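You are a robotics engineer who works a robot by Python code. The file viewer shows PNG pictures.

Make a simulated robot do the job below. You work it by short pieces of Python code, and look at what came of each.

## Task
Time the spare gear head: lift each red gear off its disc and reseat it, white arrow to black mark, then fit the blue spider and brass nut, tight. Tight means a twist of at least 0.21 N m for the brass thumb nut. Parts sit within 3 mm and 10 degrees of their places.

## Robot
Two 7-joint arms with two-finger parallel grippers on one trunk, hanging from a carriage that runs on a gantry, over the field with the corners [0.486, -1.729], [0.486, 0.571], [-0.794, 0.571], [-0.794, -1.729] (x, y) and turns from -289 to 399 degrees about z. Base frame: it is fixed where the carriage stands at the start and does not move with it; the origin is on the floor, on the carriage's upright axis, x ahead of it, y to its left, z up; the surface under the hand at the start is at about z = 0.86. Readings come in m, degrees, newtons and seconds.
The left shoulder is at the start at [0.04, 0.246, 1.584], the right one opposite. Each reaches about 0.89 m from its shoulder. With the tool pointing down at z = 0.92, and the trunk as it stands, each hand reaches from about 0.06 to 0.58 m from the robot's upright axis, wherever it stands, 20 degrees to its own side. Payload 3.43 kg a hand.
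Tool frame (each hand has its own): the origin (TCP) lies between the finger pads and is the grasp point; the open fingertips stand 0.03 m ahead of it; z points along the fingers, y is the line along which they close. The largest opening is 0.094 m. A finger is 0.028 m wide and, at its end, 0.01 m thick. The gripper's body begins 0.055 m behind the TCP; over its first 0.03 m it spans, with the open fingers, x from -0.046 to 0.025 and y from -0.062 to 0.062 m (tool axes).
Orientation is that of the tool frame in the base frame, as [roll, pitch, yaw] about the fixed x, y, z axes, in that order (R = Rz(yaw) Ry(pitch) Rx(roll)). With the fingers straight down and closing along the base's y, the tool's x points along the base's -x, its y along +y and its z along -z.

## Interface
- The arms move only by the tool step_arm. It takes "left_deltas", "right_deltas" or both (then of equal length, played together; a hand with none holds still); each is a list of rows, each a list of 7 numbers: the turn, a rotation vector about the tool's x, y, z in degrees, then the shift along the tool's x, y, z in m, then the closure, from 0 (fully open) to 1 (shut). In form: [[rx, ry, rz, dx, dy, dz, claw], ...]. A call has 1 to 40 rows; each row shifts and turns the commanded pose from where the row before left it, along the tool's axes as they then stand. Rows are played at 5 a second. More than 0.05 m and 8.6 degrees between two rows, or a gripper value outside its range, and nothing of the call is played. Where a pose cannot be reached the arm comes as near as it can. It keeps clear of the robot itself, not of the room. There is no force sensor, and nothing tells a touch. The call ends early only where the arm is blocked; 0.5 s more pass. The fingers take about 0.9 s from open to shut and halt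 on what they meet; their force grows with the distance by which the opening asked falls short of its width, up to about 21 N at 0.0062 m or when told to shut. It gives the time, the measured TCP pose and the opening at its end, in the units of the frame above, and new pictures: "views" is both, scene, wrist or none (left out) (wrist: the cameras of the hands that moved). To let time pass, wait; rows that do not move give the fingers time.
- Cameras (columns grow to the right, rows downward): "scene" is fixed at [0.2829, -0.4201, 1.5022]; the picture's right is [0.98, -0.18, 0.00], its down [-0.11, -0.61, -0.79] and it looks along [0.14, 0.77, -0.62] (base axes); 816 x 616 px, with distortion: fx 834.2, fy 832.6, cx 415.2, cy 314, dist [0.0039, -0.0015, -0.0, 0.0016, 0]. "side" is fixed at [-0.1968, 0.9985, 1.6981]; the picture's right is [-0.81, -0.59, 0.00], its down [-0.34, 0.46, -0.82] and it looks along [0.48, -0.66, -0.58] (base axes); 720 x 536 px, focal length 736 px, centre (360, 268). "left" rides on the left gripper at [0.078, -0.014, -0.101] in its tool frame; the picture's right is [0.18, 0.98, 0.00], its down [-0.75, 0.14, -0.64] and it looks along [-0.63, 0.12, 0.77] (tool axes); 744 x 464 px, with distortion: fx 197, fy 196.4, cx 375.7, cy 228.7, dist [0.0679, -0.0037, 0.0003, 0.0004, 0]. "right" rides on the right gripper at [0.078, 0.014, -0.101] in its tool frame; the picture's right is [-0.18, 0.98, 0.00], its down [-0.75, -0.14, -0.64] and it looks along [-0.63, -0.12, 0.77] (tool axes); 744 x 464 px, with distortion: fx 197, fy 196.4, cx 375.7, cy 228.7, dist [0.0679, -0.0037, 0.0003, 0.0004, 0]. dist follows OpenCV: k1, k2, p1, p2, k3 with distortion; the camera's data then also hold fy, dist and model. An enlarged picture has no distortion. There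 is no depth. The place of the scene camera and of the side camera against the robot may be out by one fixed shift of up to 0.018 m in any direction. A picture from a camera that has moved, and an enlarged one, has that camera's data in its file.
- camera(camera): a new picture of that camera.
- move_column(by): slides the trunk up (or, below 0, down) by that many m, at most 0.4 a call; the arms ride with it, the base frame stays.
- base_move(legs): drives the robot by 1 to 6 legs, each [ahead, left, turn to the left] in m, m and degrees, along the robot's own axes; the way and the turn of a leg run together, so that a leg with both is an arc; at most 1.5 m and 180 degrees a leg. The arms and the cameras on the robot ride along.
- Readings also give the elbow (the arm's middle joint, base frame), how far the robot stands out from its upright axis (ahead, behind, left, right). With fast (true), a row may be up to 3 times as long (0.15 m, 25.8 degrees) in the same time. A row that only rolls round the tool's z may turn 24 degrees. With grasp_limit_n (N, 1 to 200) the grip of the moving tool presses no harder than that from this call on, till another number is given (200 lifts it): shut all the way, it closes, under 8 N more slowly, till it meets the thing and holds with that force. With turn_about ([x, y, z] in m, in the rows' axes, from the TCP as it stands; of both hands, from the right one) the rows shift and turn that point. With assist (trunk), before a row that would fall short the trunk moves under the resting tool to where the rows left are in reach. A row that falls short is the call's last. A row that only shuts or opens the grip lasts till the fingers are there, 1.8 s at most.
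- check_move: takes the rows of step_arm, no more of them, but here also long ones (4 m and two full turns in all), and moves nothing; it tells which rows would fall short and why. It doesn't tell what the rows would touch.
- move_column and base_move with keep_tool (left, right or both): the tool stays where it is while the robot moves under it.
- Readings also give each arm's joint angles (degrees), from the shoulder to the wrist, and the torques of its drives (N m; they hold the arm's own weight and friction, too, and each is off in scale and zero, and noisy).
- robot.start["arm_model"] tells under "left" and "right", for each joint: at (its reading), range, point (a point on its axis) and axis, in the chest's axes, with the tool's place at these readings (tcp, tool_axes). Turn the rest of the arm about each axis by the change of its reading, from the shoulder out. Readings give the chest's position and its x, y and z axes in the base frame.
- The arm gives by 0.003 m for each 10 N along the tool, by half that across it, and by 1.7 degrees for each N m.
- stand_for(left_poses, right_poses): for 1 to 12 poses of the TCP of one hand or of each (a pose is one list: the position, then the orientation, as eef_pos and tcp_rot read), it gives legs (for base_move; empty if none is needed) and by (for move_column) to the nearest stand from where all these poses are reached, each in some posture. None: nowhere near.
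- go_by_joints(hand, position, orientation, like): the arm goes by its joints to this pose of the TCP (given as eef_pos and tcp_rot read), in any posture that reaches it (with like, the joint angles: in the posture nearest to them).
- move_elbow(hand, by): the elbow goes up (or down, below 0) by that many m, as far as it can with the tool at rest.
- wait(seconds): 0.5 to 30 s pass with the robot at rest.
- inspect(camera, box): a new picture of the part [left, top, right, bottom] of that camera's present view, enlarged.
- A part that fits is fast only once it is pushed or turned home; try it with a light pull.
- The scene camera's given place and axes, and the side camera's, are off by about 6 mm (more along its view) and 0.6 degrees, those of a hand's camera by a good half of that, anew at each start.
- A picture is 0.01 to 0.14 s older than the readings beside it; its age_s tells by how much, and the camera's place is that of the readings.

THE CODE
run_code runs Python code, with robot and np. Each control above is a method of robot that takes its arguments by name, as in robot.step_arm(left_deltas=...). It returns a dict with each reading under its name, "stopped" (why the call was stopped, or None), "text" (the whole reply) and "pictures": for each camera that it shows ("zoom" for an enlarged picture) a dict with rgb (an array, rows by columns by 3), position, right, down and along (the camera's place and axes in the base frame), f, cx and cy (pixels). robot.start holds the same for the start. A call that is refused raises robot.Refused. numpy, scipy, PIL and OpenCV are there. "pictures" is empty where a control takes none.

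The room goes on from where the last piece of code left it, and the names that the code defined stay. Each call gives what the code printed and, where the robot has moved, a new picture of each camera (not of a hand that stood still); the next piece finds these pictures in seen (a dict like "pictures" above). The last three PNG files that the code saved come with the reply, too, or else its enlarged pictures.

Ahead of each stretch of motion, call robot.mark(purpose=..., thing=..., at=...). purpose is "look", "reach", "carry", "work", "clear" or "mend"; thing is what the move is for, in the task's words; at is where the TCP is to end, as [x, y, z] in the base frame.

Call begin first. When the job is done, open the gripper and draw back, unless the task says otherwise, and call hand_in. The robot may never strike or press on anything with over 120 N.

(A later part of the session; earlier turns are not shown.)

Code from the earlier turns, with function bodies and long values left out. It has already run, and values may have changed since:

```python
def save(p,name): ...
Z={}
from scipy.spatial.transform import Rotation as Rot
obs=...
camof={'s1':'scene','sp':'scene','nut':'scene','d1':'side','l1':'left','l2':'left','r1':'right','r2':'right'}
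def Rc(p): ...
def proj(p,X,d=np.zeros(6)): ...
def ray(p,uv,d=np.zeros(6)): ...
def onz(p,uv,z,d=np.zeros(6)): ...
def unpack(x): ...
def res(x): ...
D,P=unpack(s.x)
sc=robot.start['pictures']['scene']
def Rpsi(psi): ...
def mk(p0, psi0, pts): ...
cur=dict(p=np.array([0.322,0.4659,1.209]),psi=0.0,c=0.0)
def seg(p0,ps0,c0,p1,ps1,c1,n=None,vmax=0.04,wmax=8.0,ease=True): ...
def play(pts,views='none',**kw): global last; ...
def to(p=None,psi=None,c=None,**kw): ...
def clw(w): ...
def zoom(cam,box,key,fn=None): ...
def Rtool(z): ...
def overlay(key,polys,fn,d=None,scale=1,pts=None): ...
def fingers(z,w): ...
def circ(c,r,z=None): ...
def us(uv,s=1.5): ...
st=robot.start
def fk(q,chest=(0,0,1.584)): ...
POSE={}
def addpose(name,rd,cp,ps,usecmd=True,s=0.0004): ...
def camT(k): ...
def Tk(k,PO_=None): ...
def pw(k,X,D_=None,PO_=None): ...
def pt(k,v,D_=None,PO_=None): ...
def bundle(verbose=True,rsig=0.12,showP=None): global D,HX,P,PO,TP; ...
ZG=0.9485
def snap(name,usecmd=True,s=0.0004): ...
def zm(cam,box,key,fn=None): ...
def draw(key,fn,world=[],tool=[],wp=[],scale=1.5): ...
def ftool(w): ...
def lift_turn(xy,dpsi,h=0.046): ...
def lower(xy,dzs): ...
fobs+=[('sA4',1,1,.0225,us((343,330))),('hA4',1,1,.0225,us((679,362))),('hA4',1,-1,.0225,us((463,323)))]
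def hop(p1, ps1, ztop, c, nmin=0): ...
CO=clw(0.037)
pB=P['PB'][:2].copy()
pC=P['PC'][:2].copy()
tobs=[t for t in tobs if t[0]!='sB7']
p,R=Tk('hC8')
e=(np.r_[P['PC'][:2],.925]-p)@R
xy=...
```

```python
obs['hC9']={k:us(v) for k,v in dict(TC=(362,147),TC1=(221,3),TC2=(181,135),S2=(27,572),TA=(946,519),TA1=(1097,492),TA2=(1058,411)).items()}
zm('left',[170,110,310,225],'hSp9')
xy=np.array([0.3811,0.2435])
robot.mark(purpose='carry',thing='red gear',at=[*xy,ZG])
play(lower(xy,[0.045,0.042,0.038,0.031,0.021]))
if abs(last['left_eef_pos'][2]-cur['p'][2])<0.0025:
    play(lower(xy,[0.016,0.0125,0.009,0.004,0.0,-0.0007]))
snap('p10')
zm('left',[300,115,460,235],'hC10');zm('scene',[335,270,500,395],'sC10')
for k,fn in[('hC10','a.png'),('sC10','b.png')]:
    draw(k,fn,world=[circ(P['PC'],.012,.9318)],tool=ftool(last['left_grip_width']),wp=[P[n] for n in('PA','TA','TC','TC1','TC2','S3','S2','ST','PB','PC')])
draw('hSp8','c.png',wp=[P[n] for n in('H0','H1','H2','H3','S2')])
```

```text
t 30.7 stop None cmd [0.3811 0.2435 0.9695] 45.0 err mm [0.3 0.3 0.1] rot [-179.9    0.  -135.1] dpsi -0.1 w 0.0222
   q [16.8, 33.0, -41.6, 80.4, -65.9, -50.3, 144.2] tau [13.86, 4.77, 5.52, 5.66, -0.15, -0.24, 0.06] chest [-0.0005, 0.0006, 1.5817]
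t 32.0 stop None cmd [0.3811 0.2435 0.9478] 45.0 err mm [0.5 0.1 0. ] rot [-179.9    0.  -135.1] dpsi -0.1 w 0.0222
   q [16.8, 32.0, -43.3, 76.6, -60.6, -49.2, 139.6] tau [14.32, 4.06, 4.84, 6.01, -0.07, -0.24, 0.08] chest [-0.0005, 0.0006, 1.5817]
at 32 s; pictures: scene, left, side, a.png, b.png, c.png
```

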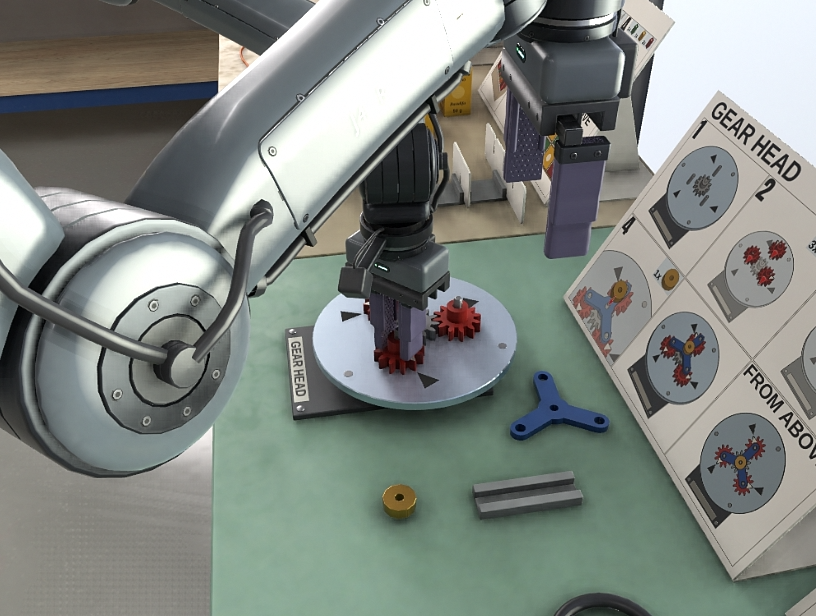

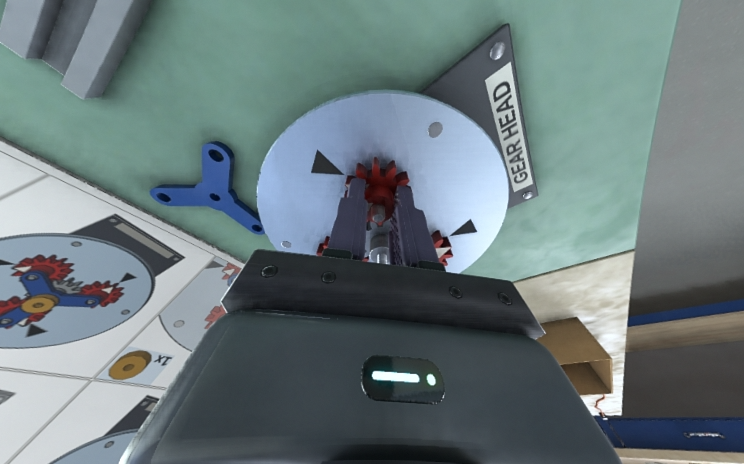

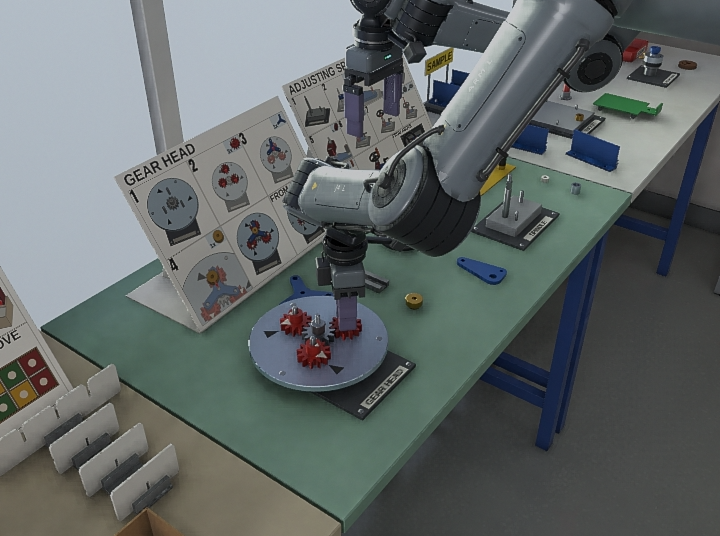

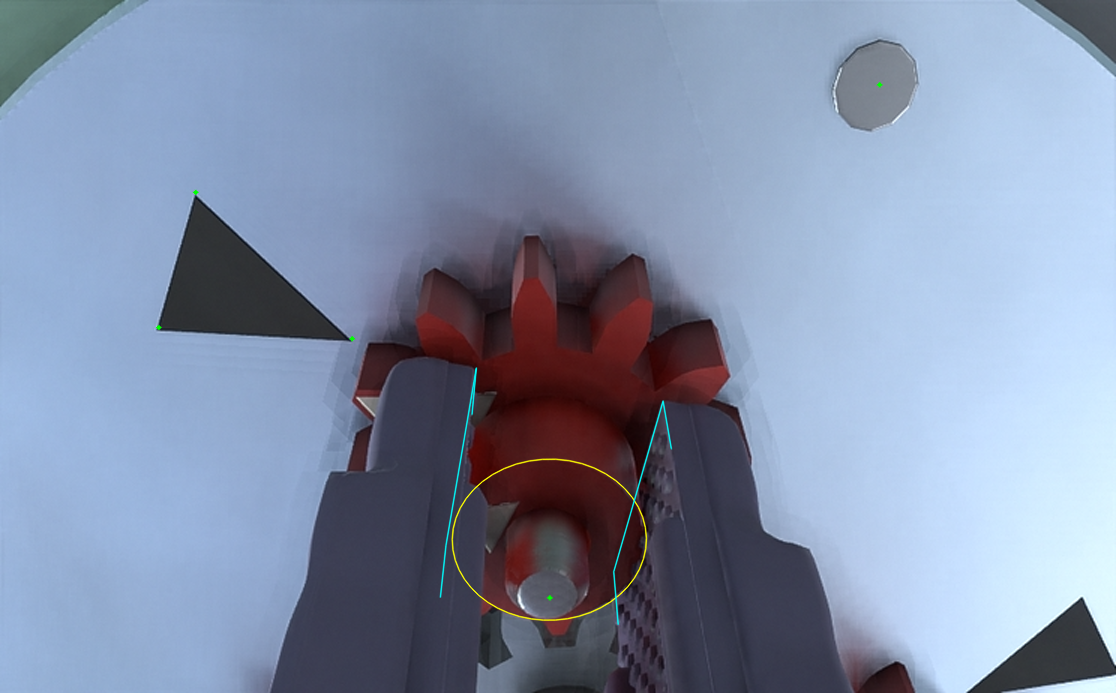

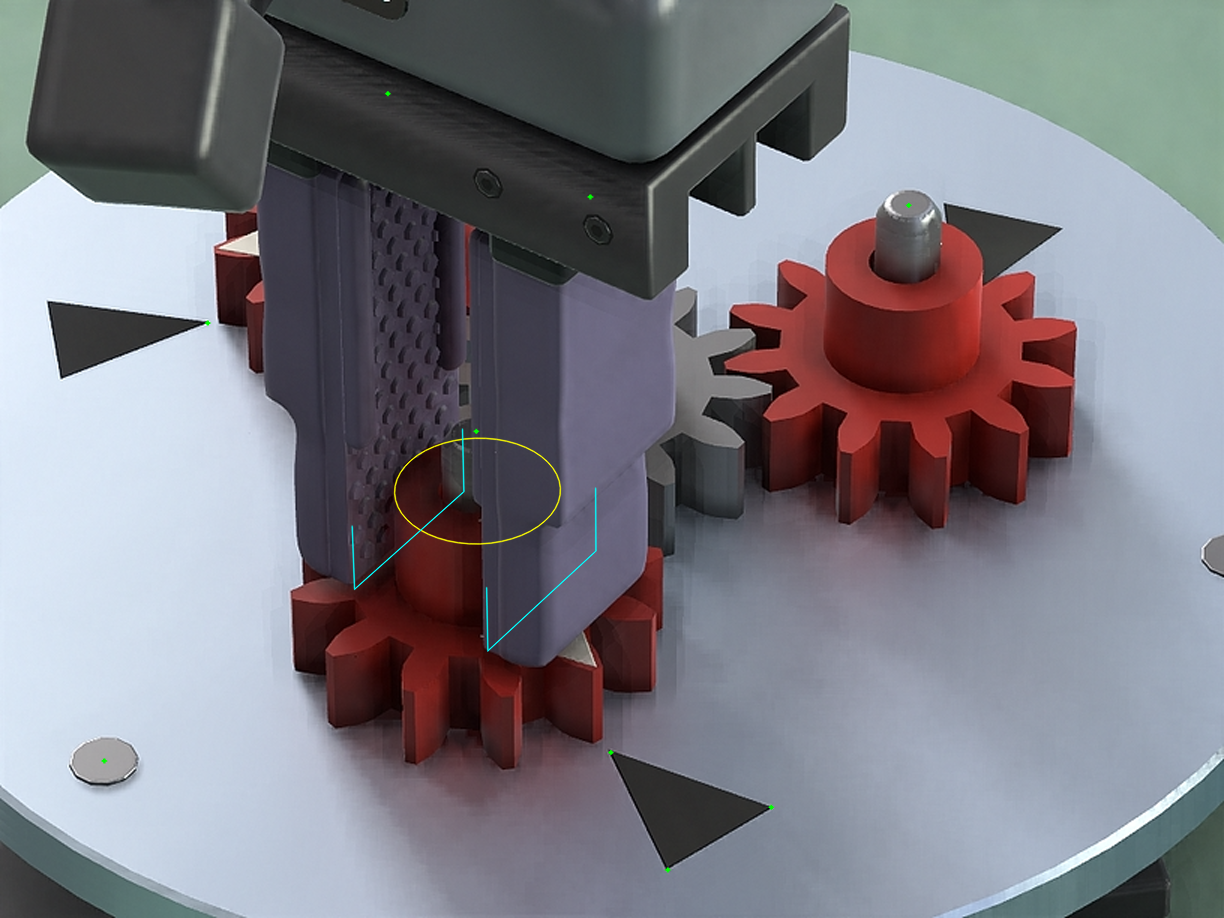

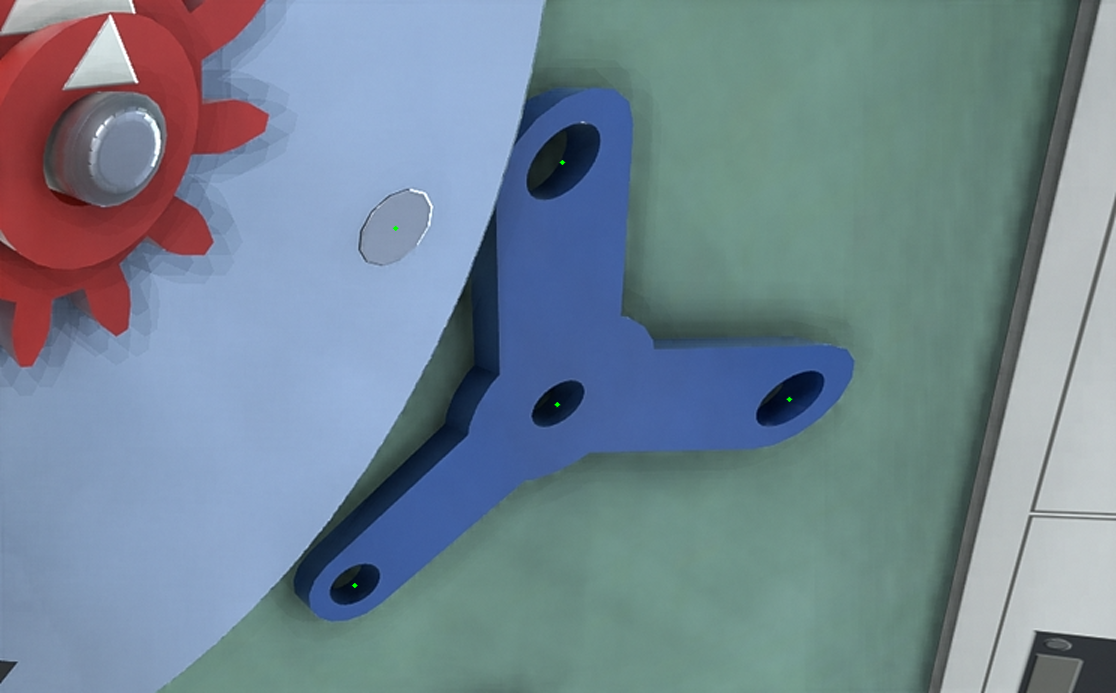

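```python
obs['hSp8']={k:us(v) for k,v in dict(H2=(563,161),H0=(558,403),H3=(790,398),H1=(355,584),S2=(396,227)).items()}
obs['hC10']={k:us(v) for k,v in dict(TC=(352,341),TC1=(195,195),TC2=(158,329),S3=(875,85),PC=(547,595),TA2=(1082,597)).items()}
bundle(showP=['PA','PB','PC','ST','H0','H1','H2','H3','N'])
def back(k,uv,z):
    if camof[k]=='left':
        p,R=Tk(k);o,v=ray(camT(k),uv,D['left']);o=p+R@o;v=R@v
    else: o,v=ray(Z[k],uv,D[camof[k]])
    return o+v*(z-o[2])/v[2]
ang=[np.degrees(np.arctan2(*(P[h]-P['H0'])[1::-1])) for h in('H3','H2','H1')];print(ang,[np.linalg.norm(P[h]-P['H0']) for h in('H3','H2','H1')])
angp=[np.degrees(np.arctan2(*(P[h]-P['ST'])[1::-1])) for h in('PB','PA','PC')];print(angp,[np.linalg.norm((P[h]-P['ST'])[:2]) for h in('PB','PA','PC')])
a3=np.mean([ang[0],ang[1]-120,ang[2]+120]);print(a3)
Ra=Rot.from_euler('z',-a3,degrees=True)
for uv in[(459,292),(428,366),(655,345),(630,421),(694,390),(362,373),(410,253)]: print(uv,Ra.apply(back('sp',uv,.8677)-P['H0'])*1000)
for uv in[(565,299),(735,580)]: print('card foot',onz(sc,uv,0.86,D['scene']))
# card top corner from scene and side
o1,v1=ray(sc,(719,91),D['scene']);o2,v2=ray(st['pictures']['side'],(115,177),D['side'])
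t=np.linalg.lstsq(np.c_[v1,-v2],o2-o1,rcond=None)[0];print('card top',o1+t[0]*v1,o2+t[1]*v2)
gp=P['H0'][:2]+0.029*np.array([np.cos(np.radians(a3)),np.sin(np.radians(a3))]);print(gp)
t=[([*cur['p'][:2],1.0],45,.6),([*gp,.95],a3,.6),([*gp,.8915],a3,.6)]
print(robot.check_move(left_deltas=mk(cur['p'],cur['psi'],t))['text'])
```

```text
l2 {'PC': [-2.6, 0.5], 'PB': [-2.1, 0.6]}
r1 {'PA': [0.9, 3.4], 'S2': [0.1, 2.3]}
scene [ 0.4803 10.6307 -4.0967] [-0.0103  0.4971  0.1426]
side [5.294  2.6059 4.3204] [-0.1039  0.0872  0.1945]
left [-1.9037 -0.0357 -4.1345] [ 0.1168 -0.0219  0.2745]
right [ 3.948  -0.2292 -3.7034] [-0.1017  0.0617  0.0692]
p0 [-0.0623 -0.1643  0.0643] [ 0.0215  0.0191 -0.0337]
p1 [0.3455 0.0009 0.0556] [-0.0091 -0.1073  0.0048]
p10 [-0.2115  0.0226  0.3765] [ 0.0027  0.0425 -0.0412]
p2 [ 0.5548  0.2197 -0.1648] [-0.0329  0.0028  0.0008]
p3 [ 0.2194 -0.0591 -0.2374] [ 0.0012 -0.0328  0.0601]
p4 [0.0313 0.3169 0.0789] [ 0.016   0.0125 -0.0122]
p5 [-0.1911  0.2182 -0.3144] [-0.0048  0.0355  0.0152]
p6 [-0.2663 -0.0569  0.2071] [ 0.0313 -0.0139  0.0368]
p7 [ 0.0341 -0.1511  0.0107] [-0.0324  0.0002  0.0009]
p8 [-0.41    0.1334  0.2371] [-0.0499  0.0523  0.0091]
p9 [-0.0668 -0.4646 -0.1511] [-0.0402  0.0065 -0.0149]
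[0.0136 0.0009 0.0001] 51.62650719536242
PA [0.3817 0.3286 0.9427]
PB [0.4547 0.2865 0.9425]
PC [0.3819 0.2443 0.9427]
ST [0.406  0.2865 0.9506]
H0 [0.5368 0.1741 0.8678]
H1 [0.4934 0.1518 0.8678]
H2 [0.5393 0.2228 0.8678]
H3 [0.5778 0.1476 0.8677]
N [0.354  0.0754 0.8778]
[np.float64(-32.85921726932497), np.float64(87.06426209201842), np.float64(-152.83261976808953)] [np.float64(0.048840236336441335), np.float64(0.048761225216060806), np.float64(0.04876000152745145)]
[np.float64(0.07437049988469714), np.float64(120.022051009171), np.float64(-119.79171931949118)] [np.float64(0.04864142203558227), np.float64(0.04863039163971058), np.float64(0.04854901271287642)]
-32.87585831513203
(459, 292) [13.5777 10.0383 -0.0986]
(428, 366) [ 13.2469 -10.7448  -0.0986]
(655, 345) [49.9362 10.3274 -0.0986]
(630, 421) [ 50.1104 -10.2859  -0.0986]
(694, 390) [58.97    1.7577 -0.0986]
(362, 373) [  2.7025 -17.0551  -0.0986]
(410, 253) [ 2.5611 16.6169 -0.0986]
card foot [0.6131 0.3666 0.86  ]
card foot [ 0.6314 -0.0528  0.86  ]
card top [0.7602 0.3691 1.1238] [0.7595 0.369  1.1226]
[0.5612 0.1583]
left hand would fall short: row 3 (row 3: the arm is stretched; short by 0.039 m and 0.0 degrees; the last pose is in reach with the trunk moved by -0.15 m; with assist the robot looks for a place from which the rows are in reach)
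at 32 s; pictures: scene, side
```

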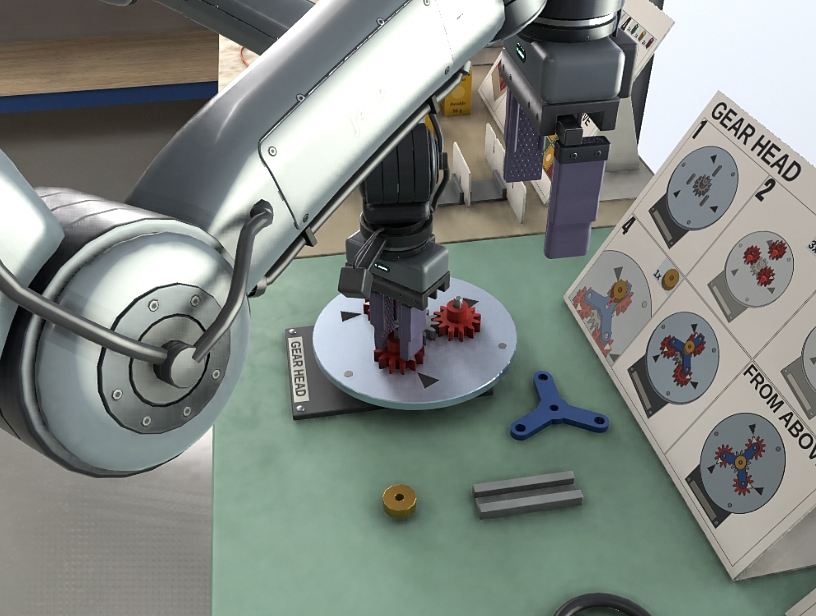

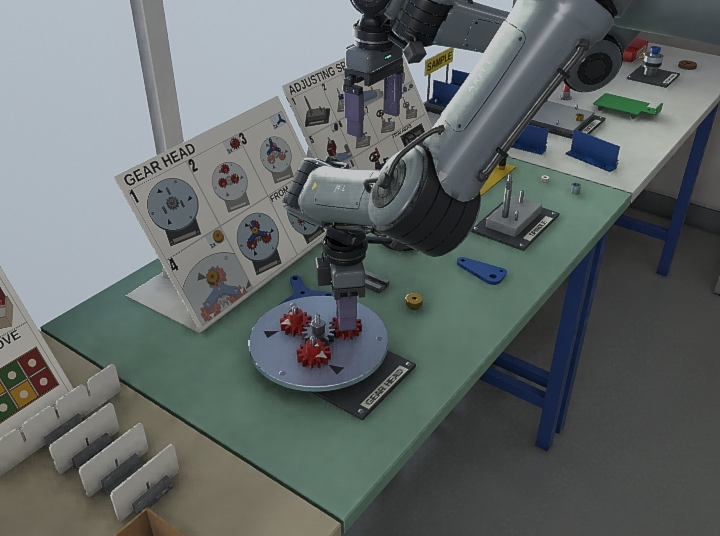

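```python
a1=a3+240-360; u1=np.array([np.cos(np.radians(a1)),np.sin(np.radians(a1))])
gp=P['H0'][:2]+0.030*u1; psS=a1+180; print(gp,psS)
for dx in(0,0.01,0.02,0.03):
    t=[([*cur['p'][:2],0.99],45,.6),([0.47,0.18,0.985],35,.6),([*(gp+[dx,0]),.94],psS,.6),([*(gp+[dx,0]),.8915],psS,.6),([*(gp+[dx,0]),.96],psS,.6),([.3915,.2614,.99],60,.6),([.3915,.2614,.96],60,.6)]
    print(dx,robot.check_move(left_deltas=mk(cur['p'],cur['psi'],t))['text'])
```

```text
[0.5101 0.1604] 27.124141684867965
0 every row is in reach
0.01 every row is in reach
0.02 left hand would fall short: row 4 (row 4: the arm is stretched; short by 0.008 m and 0.0 degrees; another posture of the arm reaches the last pose; with assist the robot looks for a place from which the rows are in reach)
0.03 left hand would fall short: row 4 (row 4: the arm is stretched; short by 0.018 m and 0.0 degrees; another posture of the arm reaches the last pose; with assist the robot looks for a place from which the rows are in reach)
at 32 s; pictures: scene, side
```

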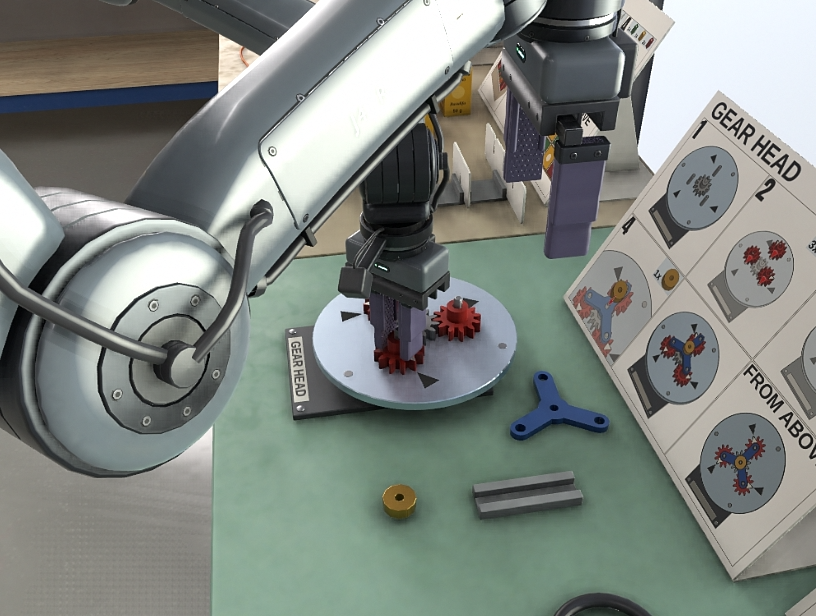

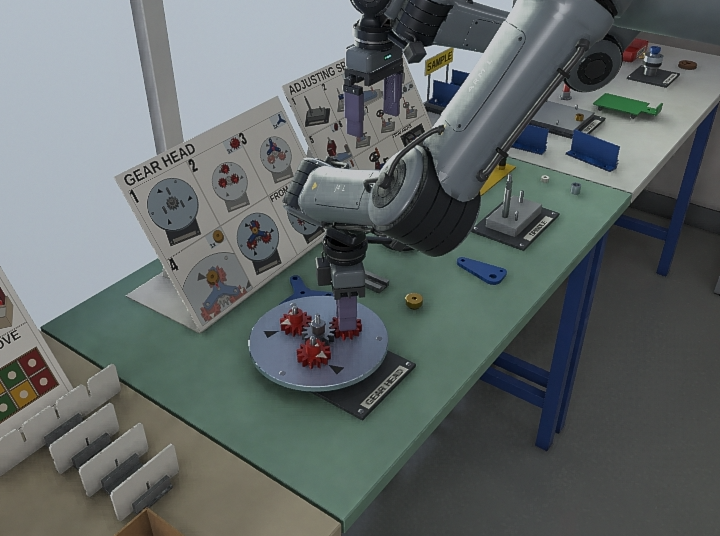

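```python
robot.mark(purpose='clear',thing='red gear',at=[*cur['p'][:2],0.99])
play([(cur['p'],cur['psi'],CO)])
ZS=0.8912
robot.mark(purpose='reach',thing='blue spider',at=[*gp,ZS])
p0=cur['p'].copy();ps0=cur['psi']
pts=[(np.r_[p0[:2],z],ps0,CO) for z in(0.956,0.974,0.989)]
n=7
for i,z in zip(range(1,n+1),(0.995,0.996,0.993,0.984,0.968,0.948,0.928)):
    t=i/n;s=t*t*(3-2*t); pts.append((np.r_[p0[:2]+(gp-p0[:2])*s,z],ps0+(psS-ps0)*s,CO))
pts+=[(np.r_[gp,z],psS,CO) for z in(0.913,0.906)]
play(pts)
snap('p11',s=0.0006)
zm('left',[300,115,460,245],'hS11');zm('scene',[470,340,630,460],'sS11');zm('scene',[335,260,500,395],'sG11')
for k,fn in[('hS11','a.png'),('sS11','b.png'),('sG11','c.png')]:
    draw(k,fn,tool=ftool(last['left_grip_width']),wp=[P[n] for n in('H0','H1','H2','H3','S2','PA','PB','PC','ST')])
```

```text
t 32.5 stop None cmd [0.3811 0.2435 0.9478] 45.0 err mm [1.  0.7 0.5] rot [-179.9    0.  -135.1] dpsi -0.1 w 0.0376
   q [16.8, 32.1, -43.2, 76.6, -60.5, -49.1, 139.5] tau [14.24, 4.37, 4.97, 5.4, -0.14, -0.14, 0.04] chest [-0.0005, 0.0006, 1.5817]
t 35.6 stop None cmd [0.5101 0.1604 0.906 ] 27.1 err mm [-1.4 -0.4 -1. ] rot [ 180.     0.  -152.8] dpsi 0.1 w 0.0376
   q [42.5, 2.0, -53.2, 16.4, -42.8, -35.1, 99.2] tau [21.7, -2.19, 1.9, 3.88, -0.05, -0.11, -0.02] chest [-0.0002, 0.0, 1.5843]
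at 36 s; pictures: scene, left, side, a.png, b.png, c.png
```

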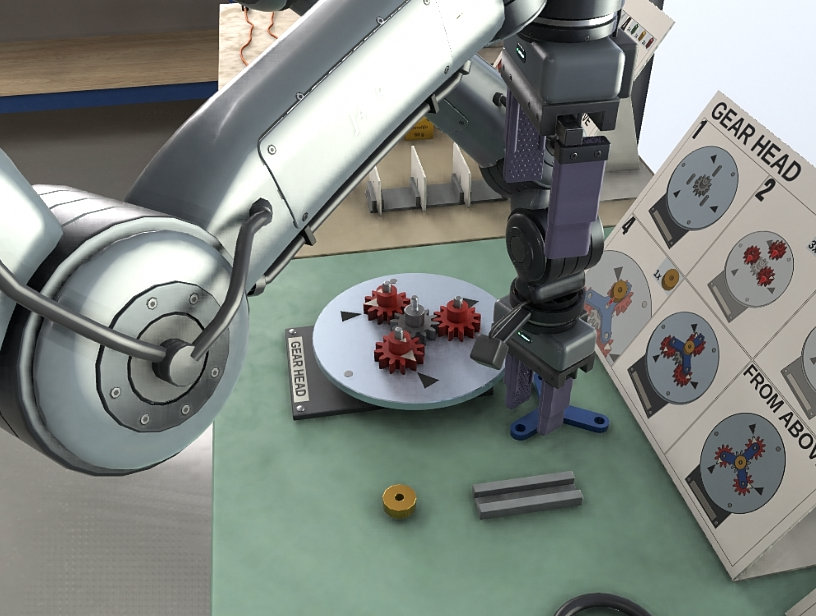

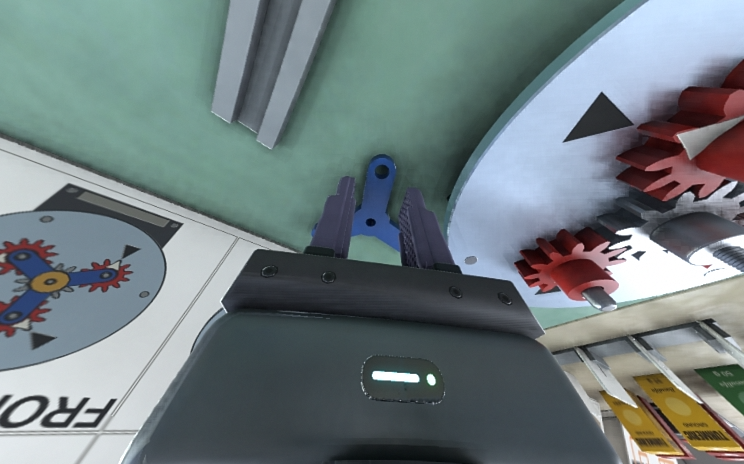

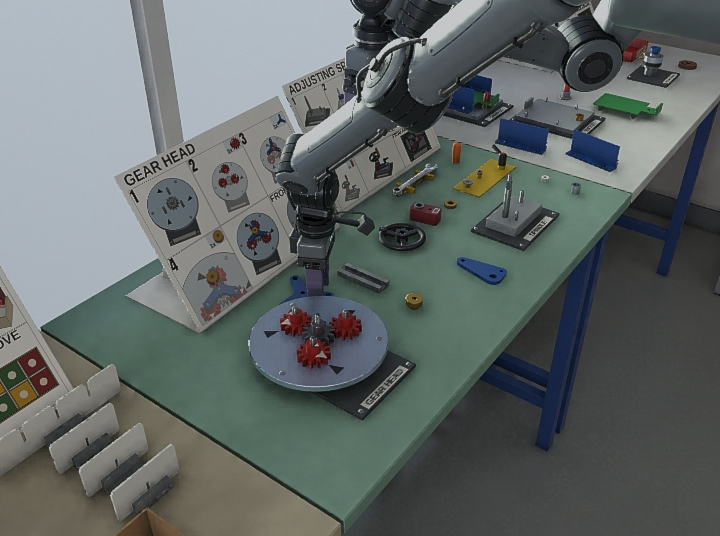

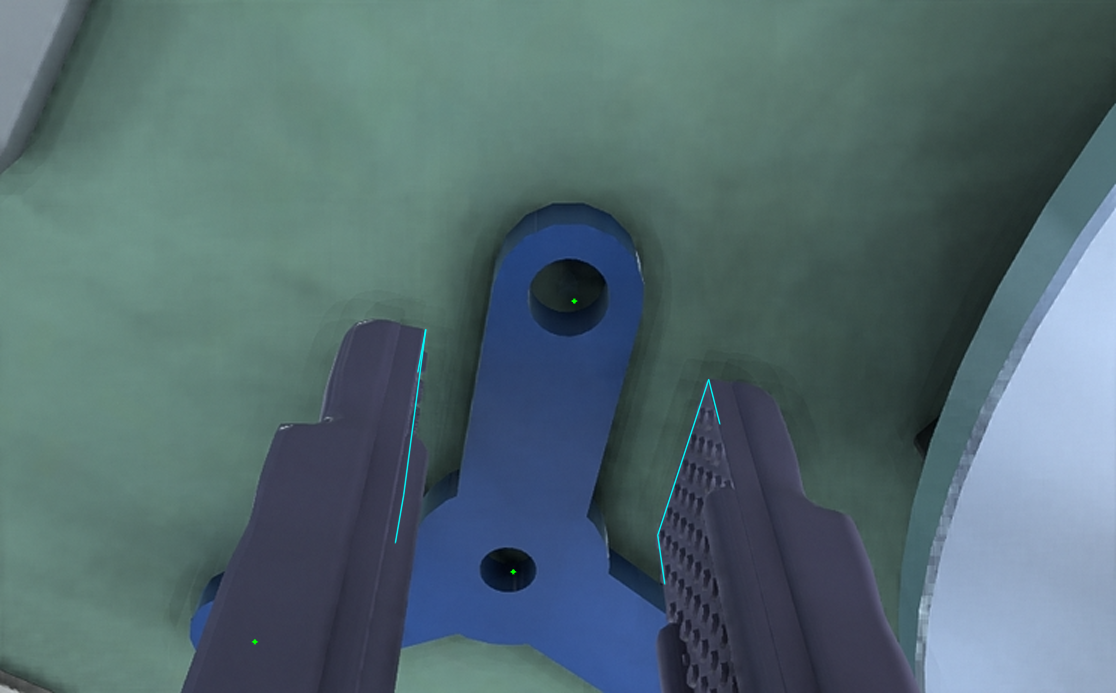

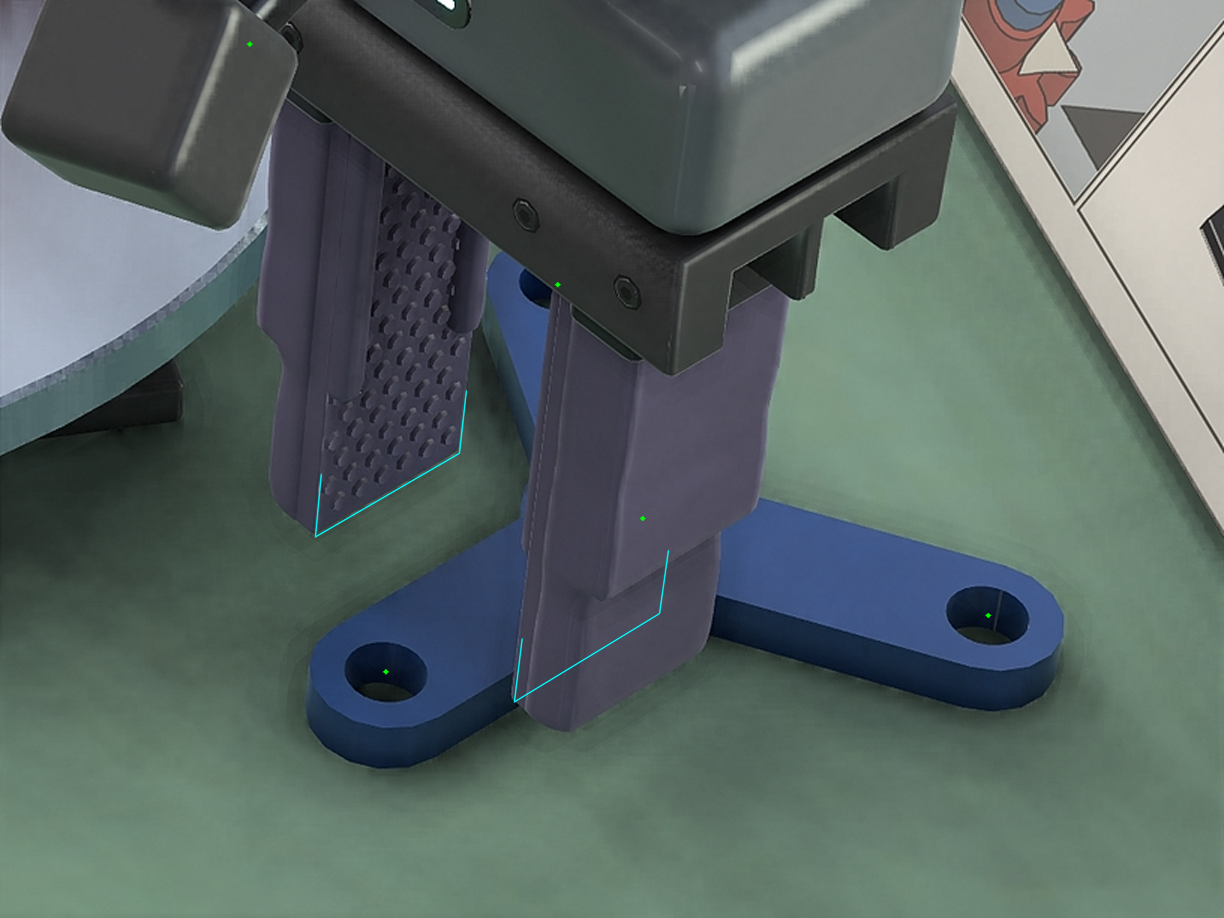

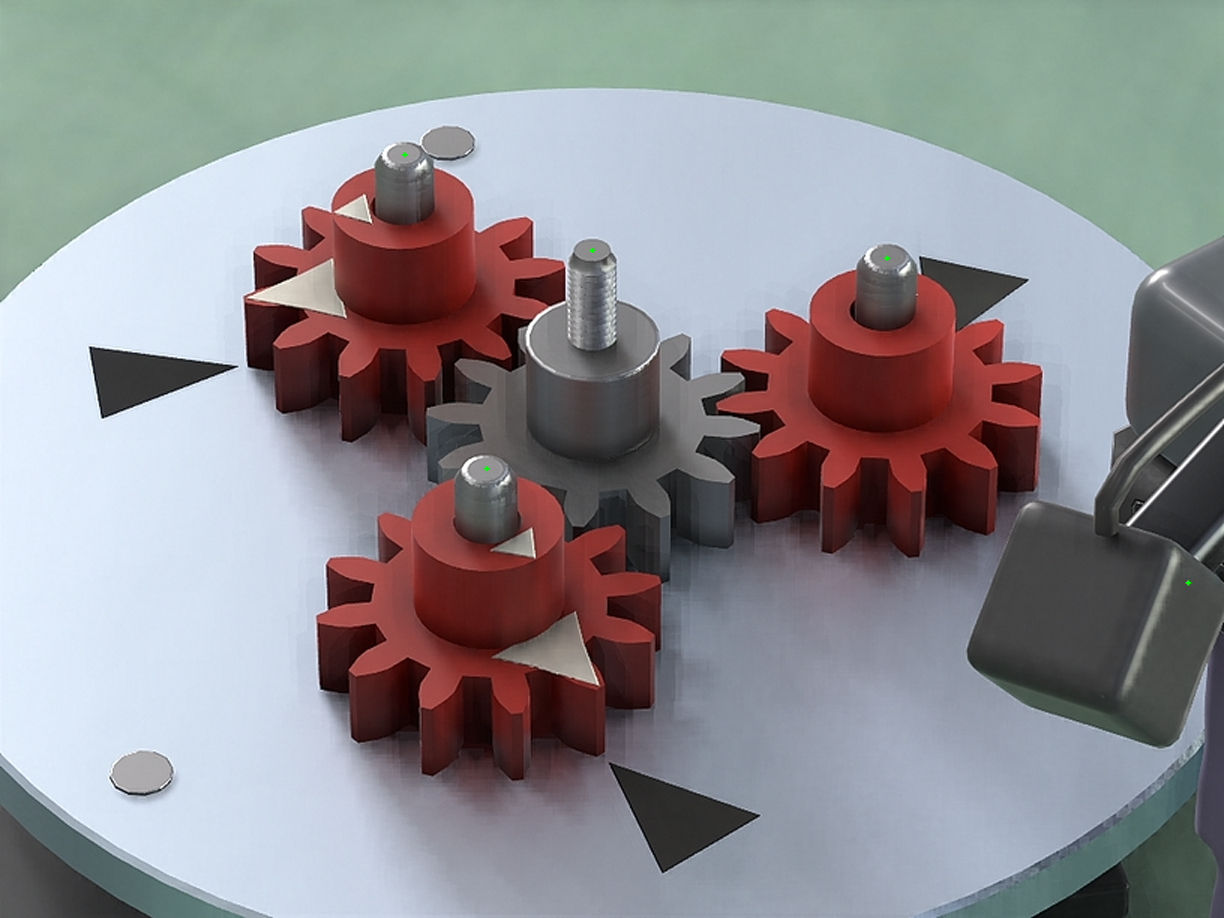

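```python
obs['hS11']={k:us(v) for k,v in dict(H1=(568,297),H0=(508,569)).items()}
fobs+=[('sS11',1,1,.0376,us((315,537))),('sS11',-1,1,.0376,us((459,454)))]
tobs+=[('sS11','g1',us((526,214))),('sS11','g0',us((627,292)))]
robot.mark(purpose='reach',thing='blue spider',at=[*gp,0.892])
play([(np.r_[gp,z],psS,CO) for z in(0.901,0.895,0.892)])
snap('p12',s=0.0006)
zm('left',[300,115,460,245],'hS12');zm('scene',[470,340,630,460],'sS12')
for k,fn in[('hS12','a.png'),('sS12','b.png')]:
    draw(k,fn,tool=ftool(last['left_grip_width']),wp=[P[n] for n in('H0','H1','H2','H3')])
```

```text
t 36.7 stop None cmd [0.5101 0.1604 0.892 ] 27.1 err mm [ 0.4  0.2 -0.3] rot [ 180.     0.  -152.8] dpsi 0.1 w 0.0376
   q [41.9, -1.9, -38.6, 8.4, -31.1, -39.7, 79.9] tau [21.04, -2.39, 0.62, 4.96, -0.09, -0.13, 0.04] chest [-0.0008, 0.0008, 1.5826]
at 37 s; pictures: scene, left, side, a.png, b.png
```

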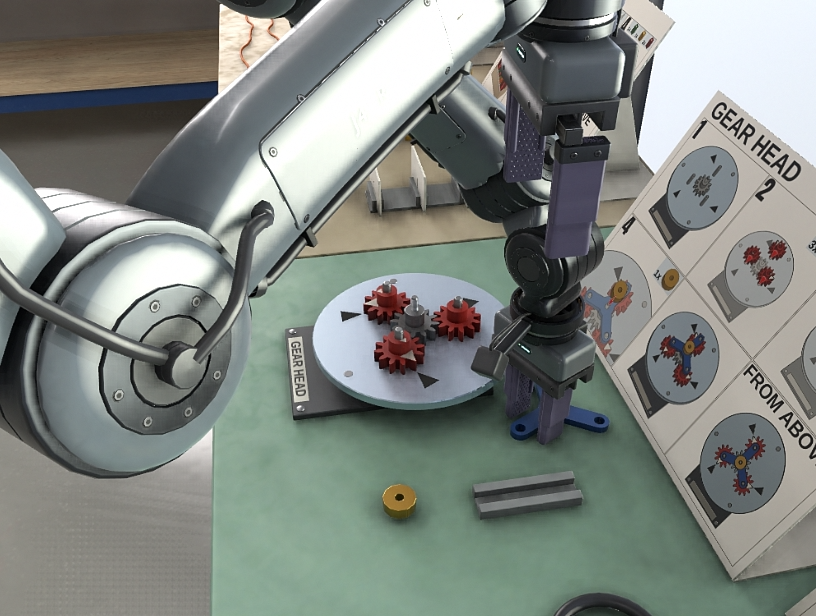

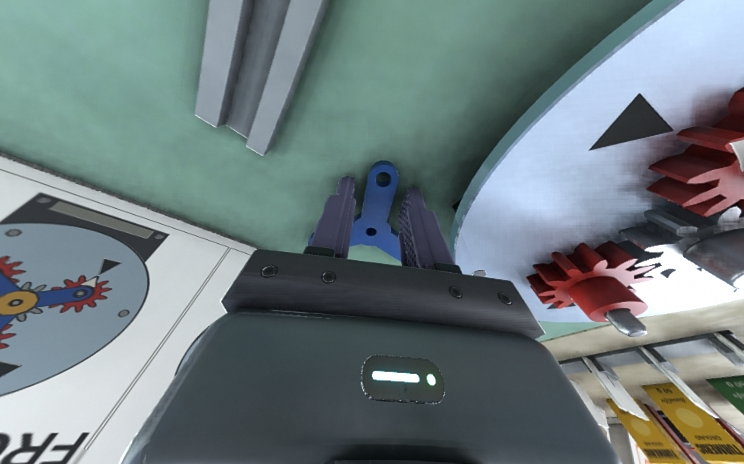

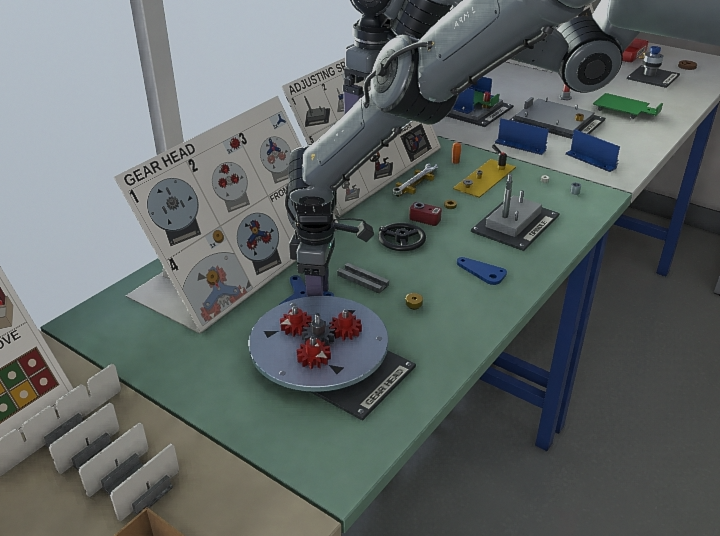

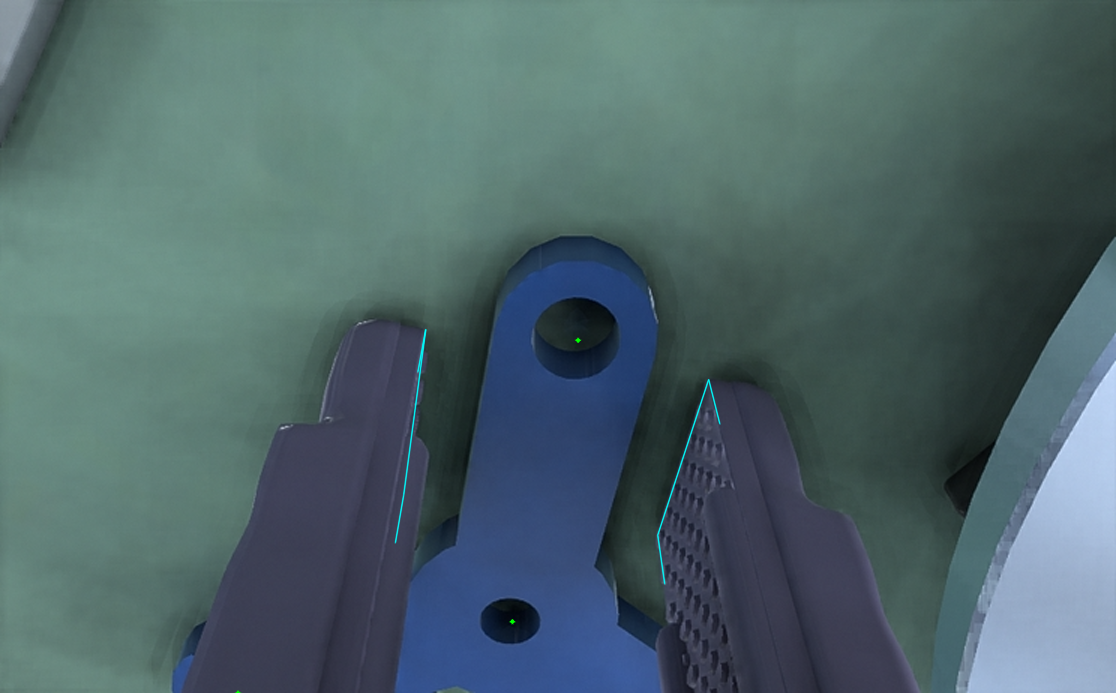

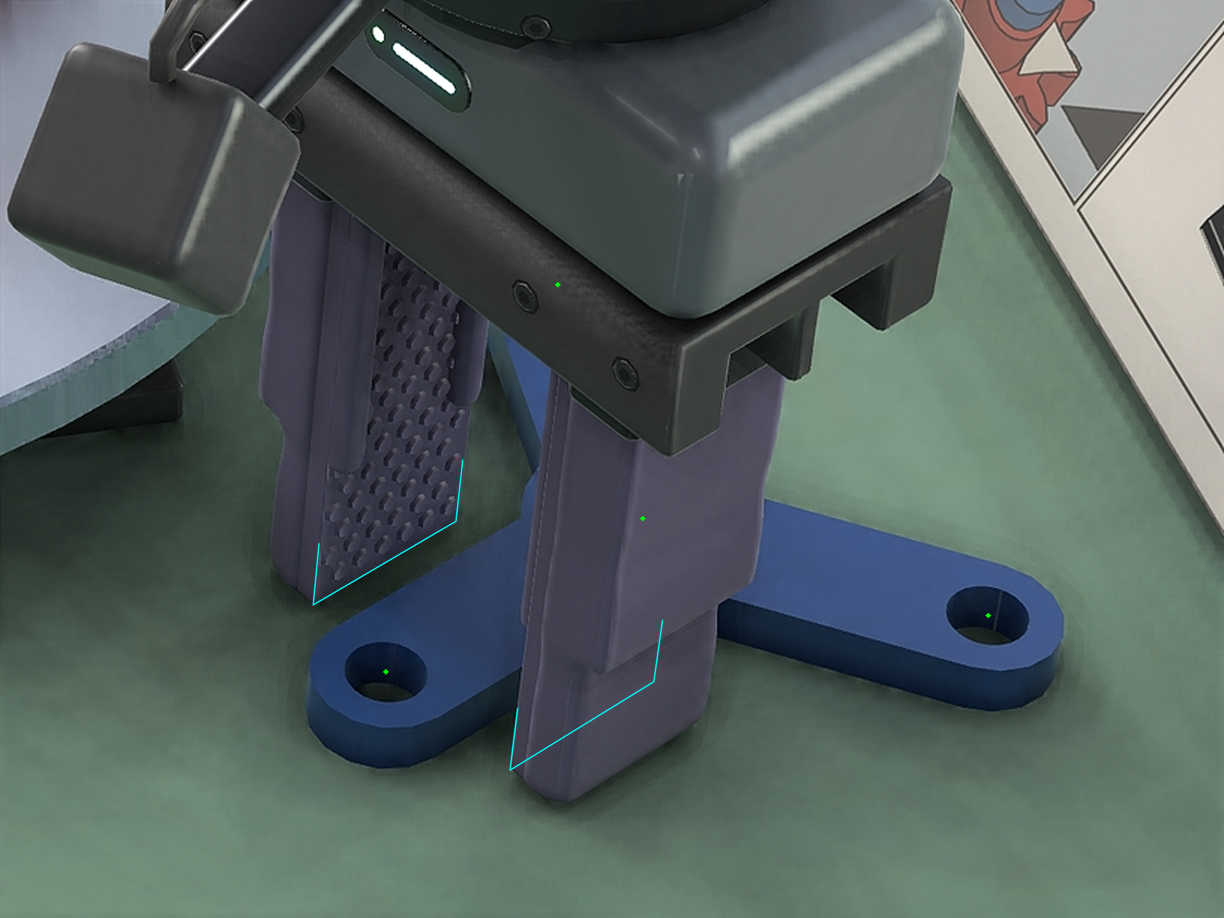

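```python
obs['hS12']={k:us(v) for k,v in dict(H1=(576,337),H0=(510,621)).items()}
play([(cur['p'],cur['psi'],1.0)])
zm('left',[300,115,460,245],'hS12g'); draw('hS12g','a.png',tool=ftool(last['left_grip_width']),wp=[P[n] for n in('H0','H1')])
if 0.016<last['left_grip_width']<0.023:
    psP=60.1
    sp=P['ST'][:2]+0.030*np.array([np.cos(np.radians(psP+180)),np.sin(np.radians(psP+180))]);print(sp)
    robot.mark(purpose='carry',thing='blue spider',at=[*sp,0.9642])
    p0=cur['p'].copy();ps0=cur['psi']
    pts=[(np.r_[p0[:2],z],ps0,1.0) for z in(0.896,0.910,0.935,0.962,0.984)]
    n=8
    for i,z in zip(range(1,n+1),(0.997,1.002,1.003,1.003,1.002,0.999,0.995,0.991)):
        t=i/n;s=t*t*(3-2*t); pts.append((np.r_[p0[:2]+(sp-p0[:2])*s,z],ps0+(psP-ps0)*s,1.0))
    pts+=[(np.r_[sp,0.988],psP,1.0)]
    play(pts)
    snap('p13')
    zm('left',[280,120,480,260],'hS13');zm('scene',[345,250,490,365],'sS13');zm('side',[260,275,380,375],'dS13')
    for k,fn in[('hS13','a.png'),('sS13','b.png'),('dS13','c.png')]:
        draw(k,fn,world=[circ(P[n],.0056,0.8678+0.096) for n in('PA','PB','PC')]+[circ(P['ST'],.0047,0.8678+0.096)],tool=ftool(last['left_grip_width']),wp=[P[n] for n in('S1','S2','S3','PA','PB','PC','ST','TC','TC1','TC2','TA','TA1','TA2')])
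```

```text
t 37.6 stop None cmd [0.5101 0.1604 0.892 ] 27.1 err mm [ 0.4  0.1 -0.4] rot [ 180.     0.  -152.8] dpsi 0.1 w 0.0201
   q [41.9, -1.9, -38.8, 8.4, -31.2, -39.7, 80.1] tau [21.61, -1.93, 1.04, 4.6, -0.17, -0.26, -0.03] chest [-0.0007, 0.0008, 1.5826]
[0.3911 0.2605]
t 40.7 stop None cmd [0.3911 0.2605 0.988 ] 60.1 err mm [ 0.2  0.2 -0.5] rot [ 179.9   -0.2 -119.8] dpsi 0.1 w 0.0201
   q [7.6, 23.2, -16.2, 80.6, -73.0, -64.4, 145.7] tau [13.62, 4.18, 3.79, 7.4, -0.02, -0.17, 0.0] chest [0.0, -0.0014, 1.5835]
at 41 s; pictures: scene, left, side, a.png, b.png, c.png
```

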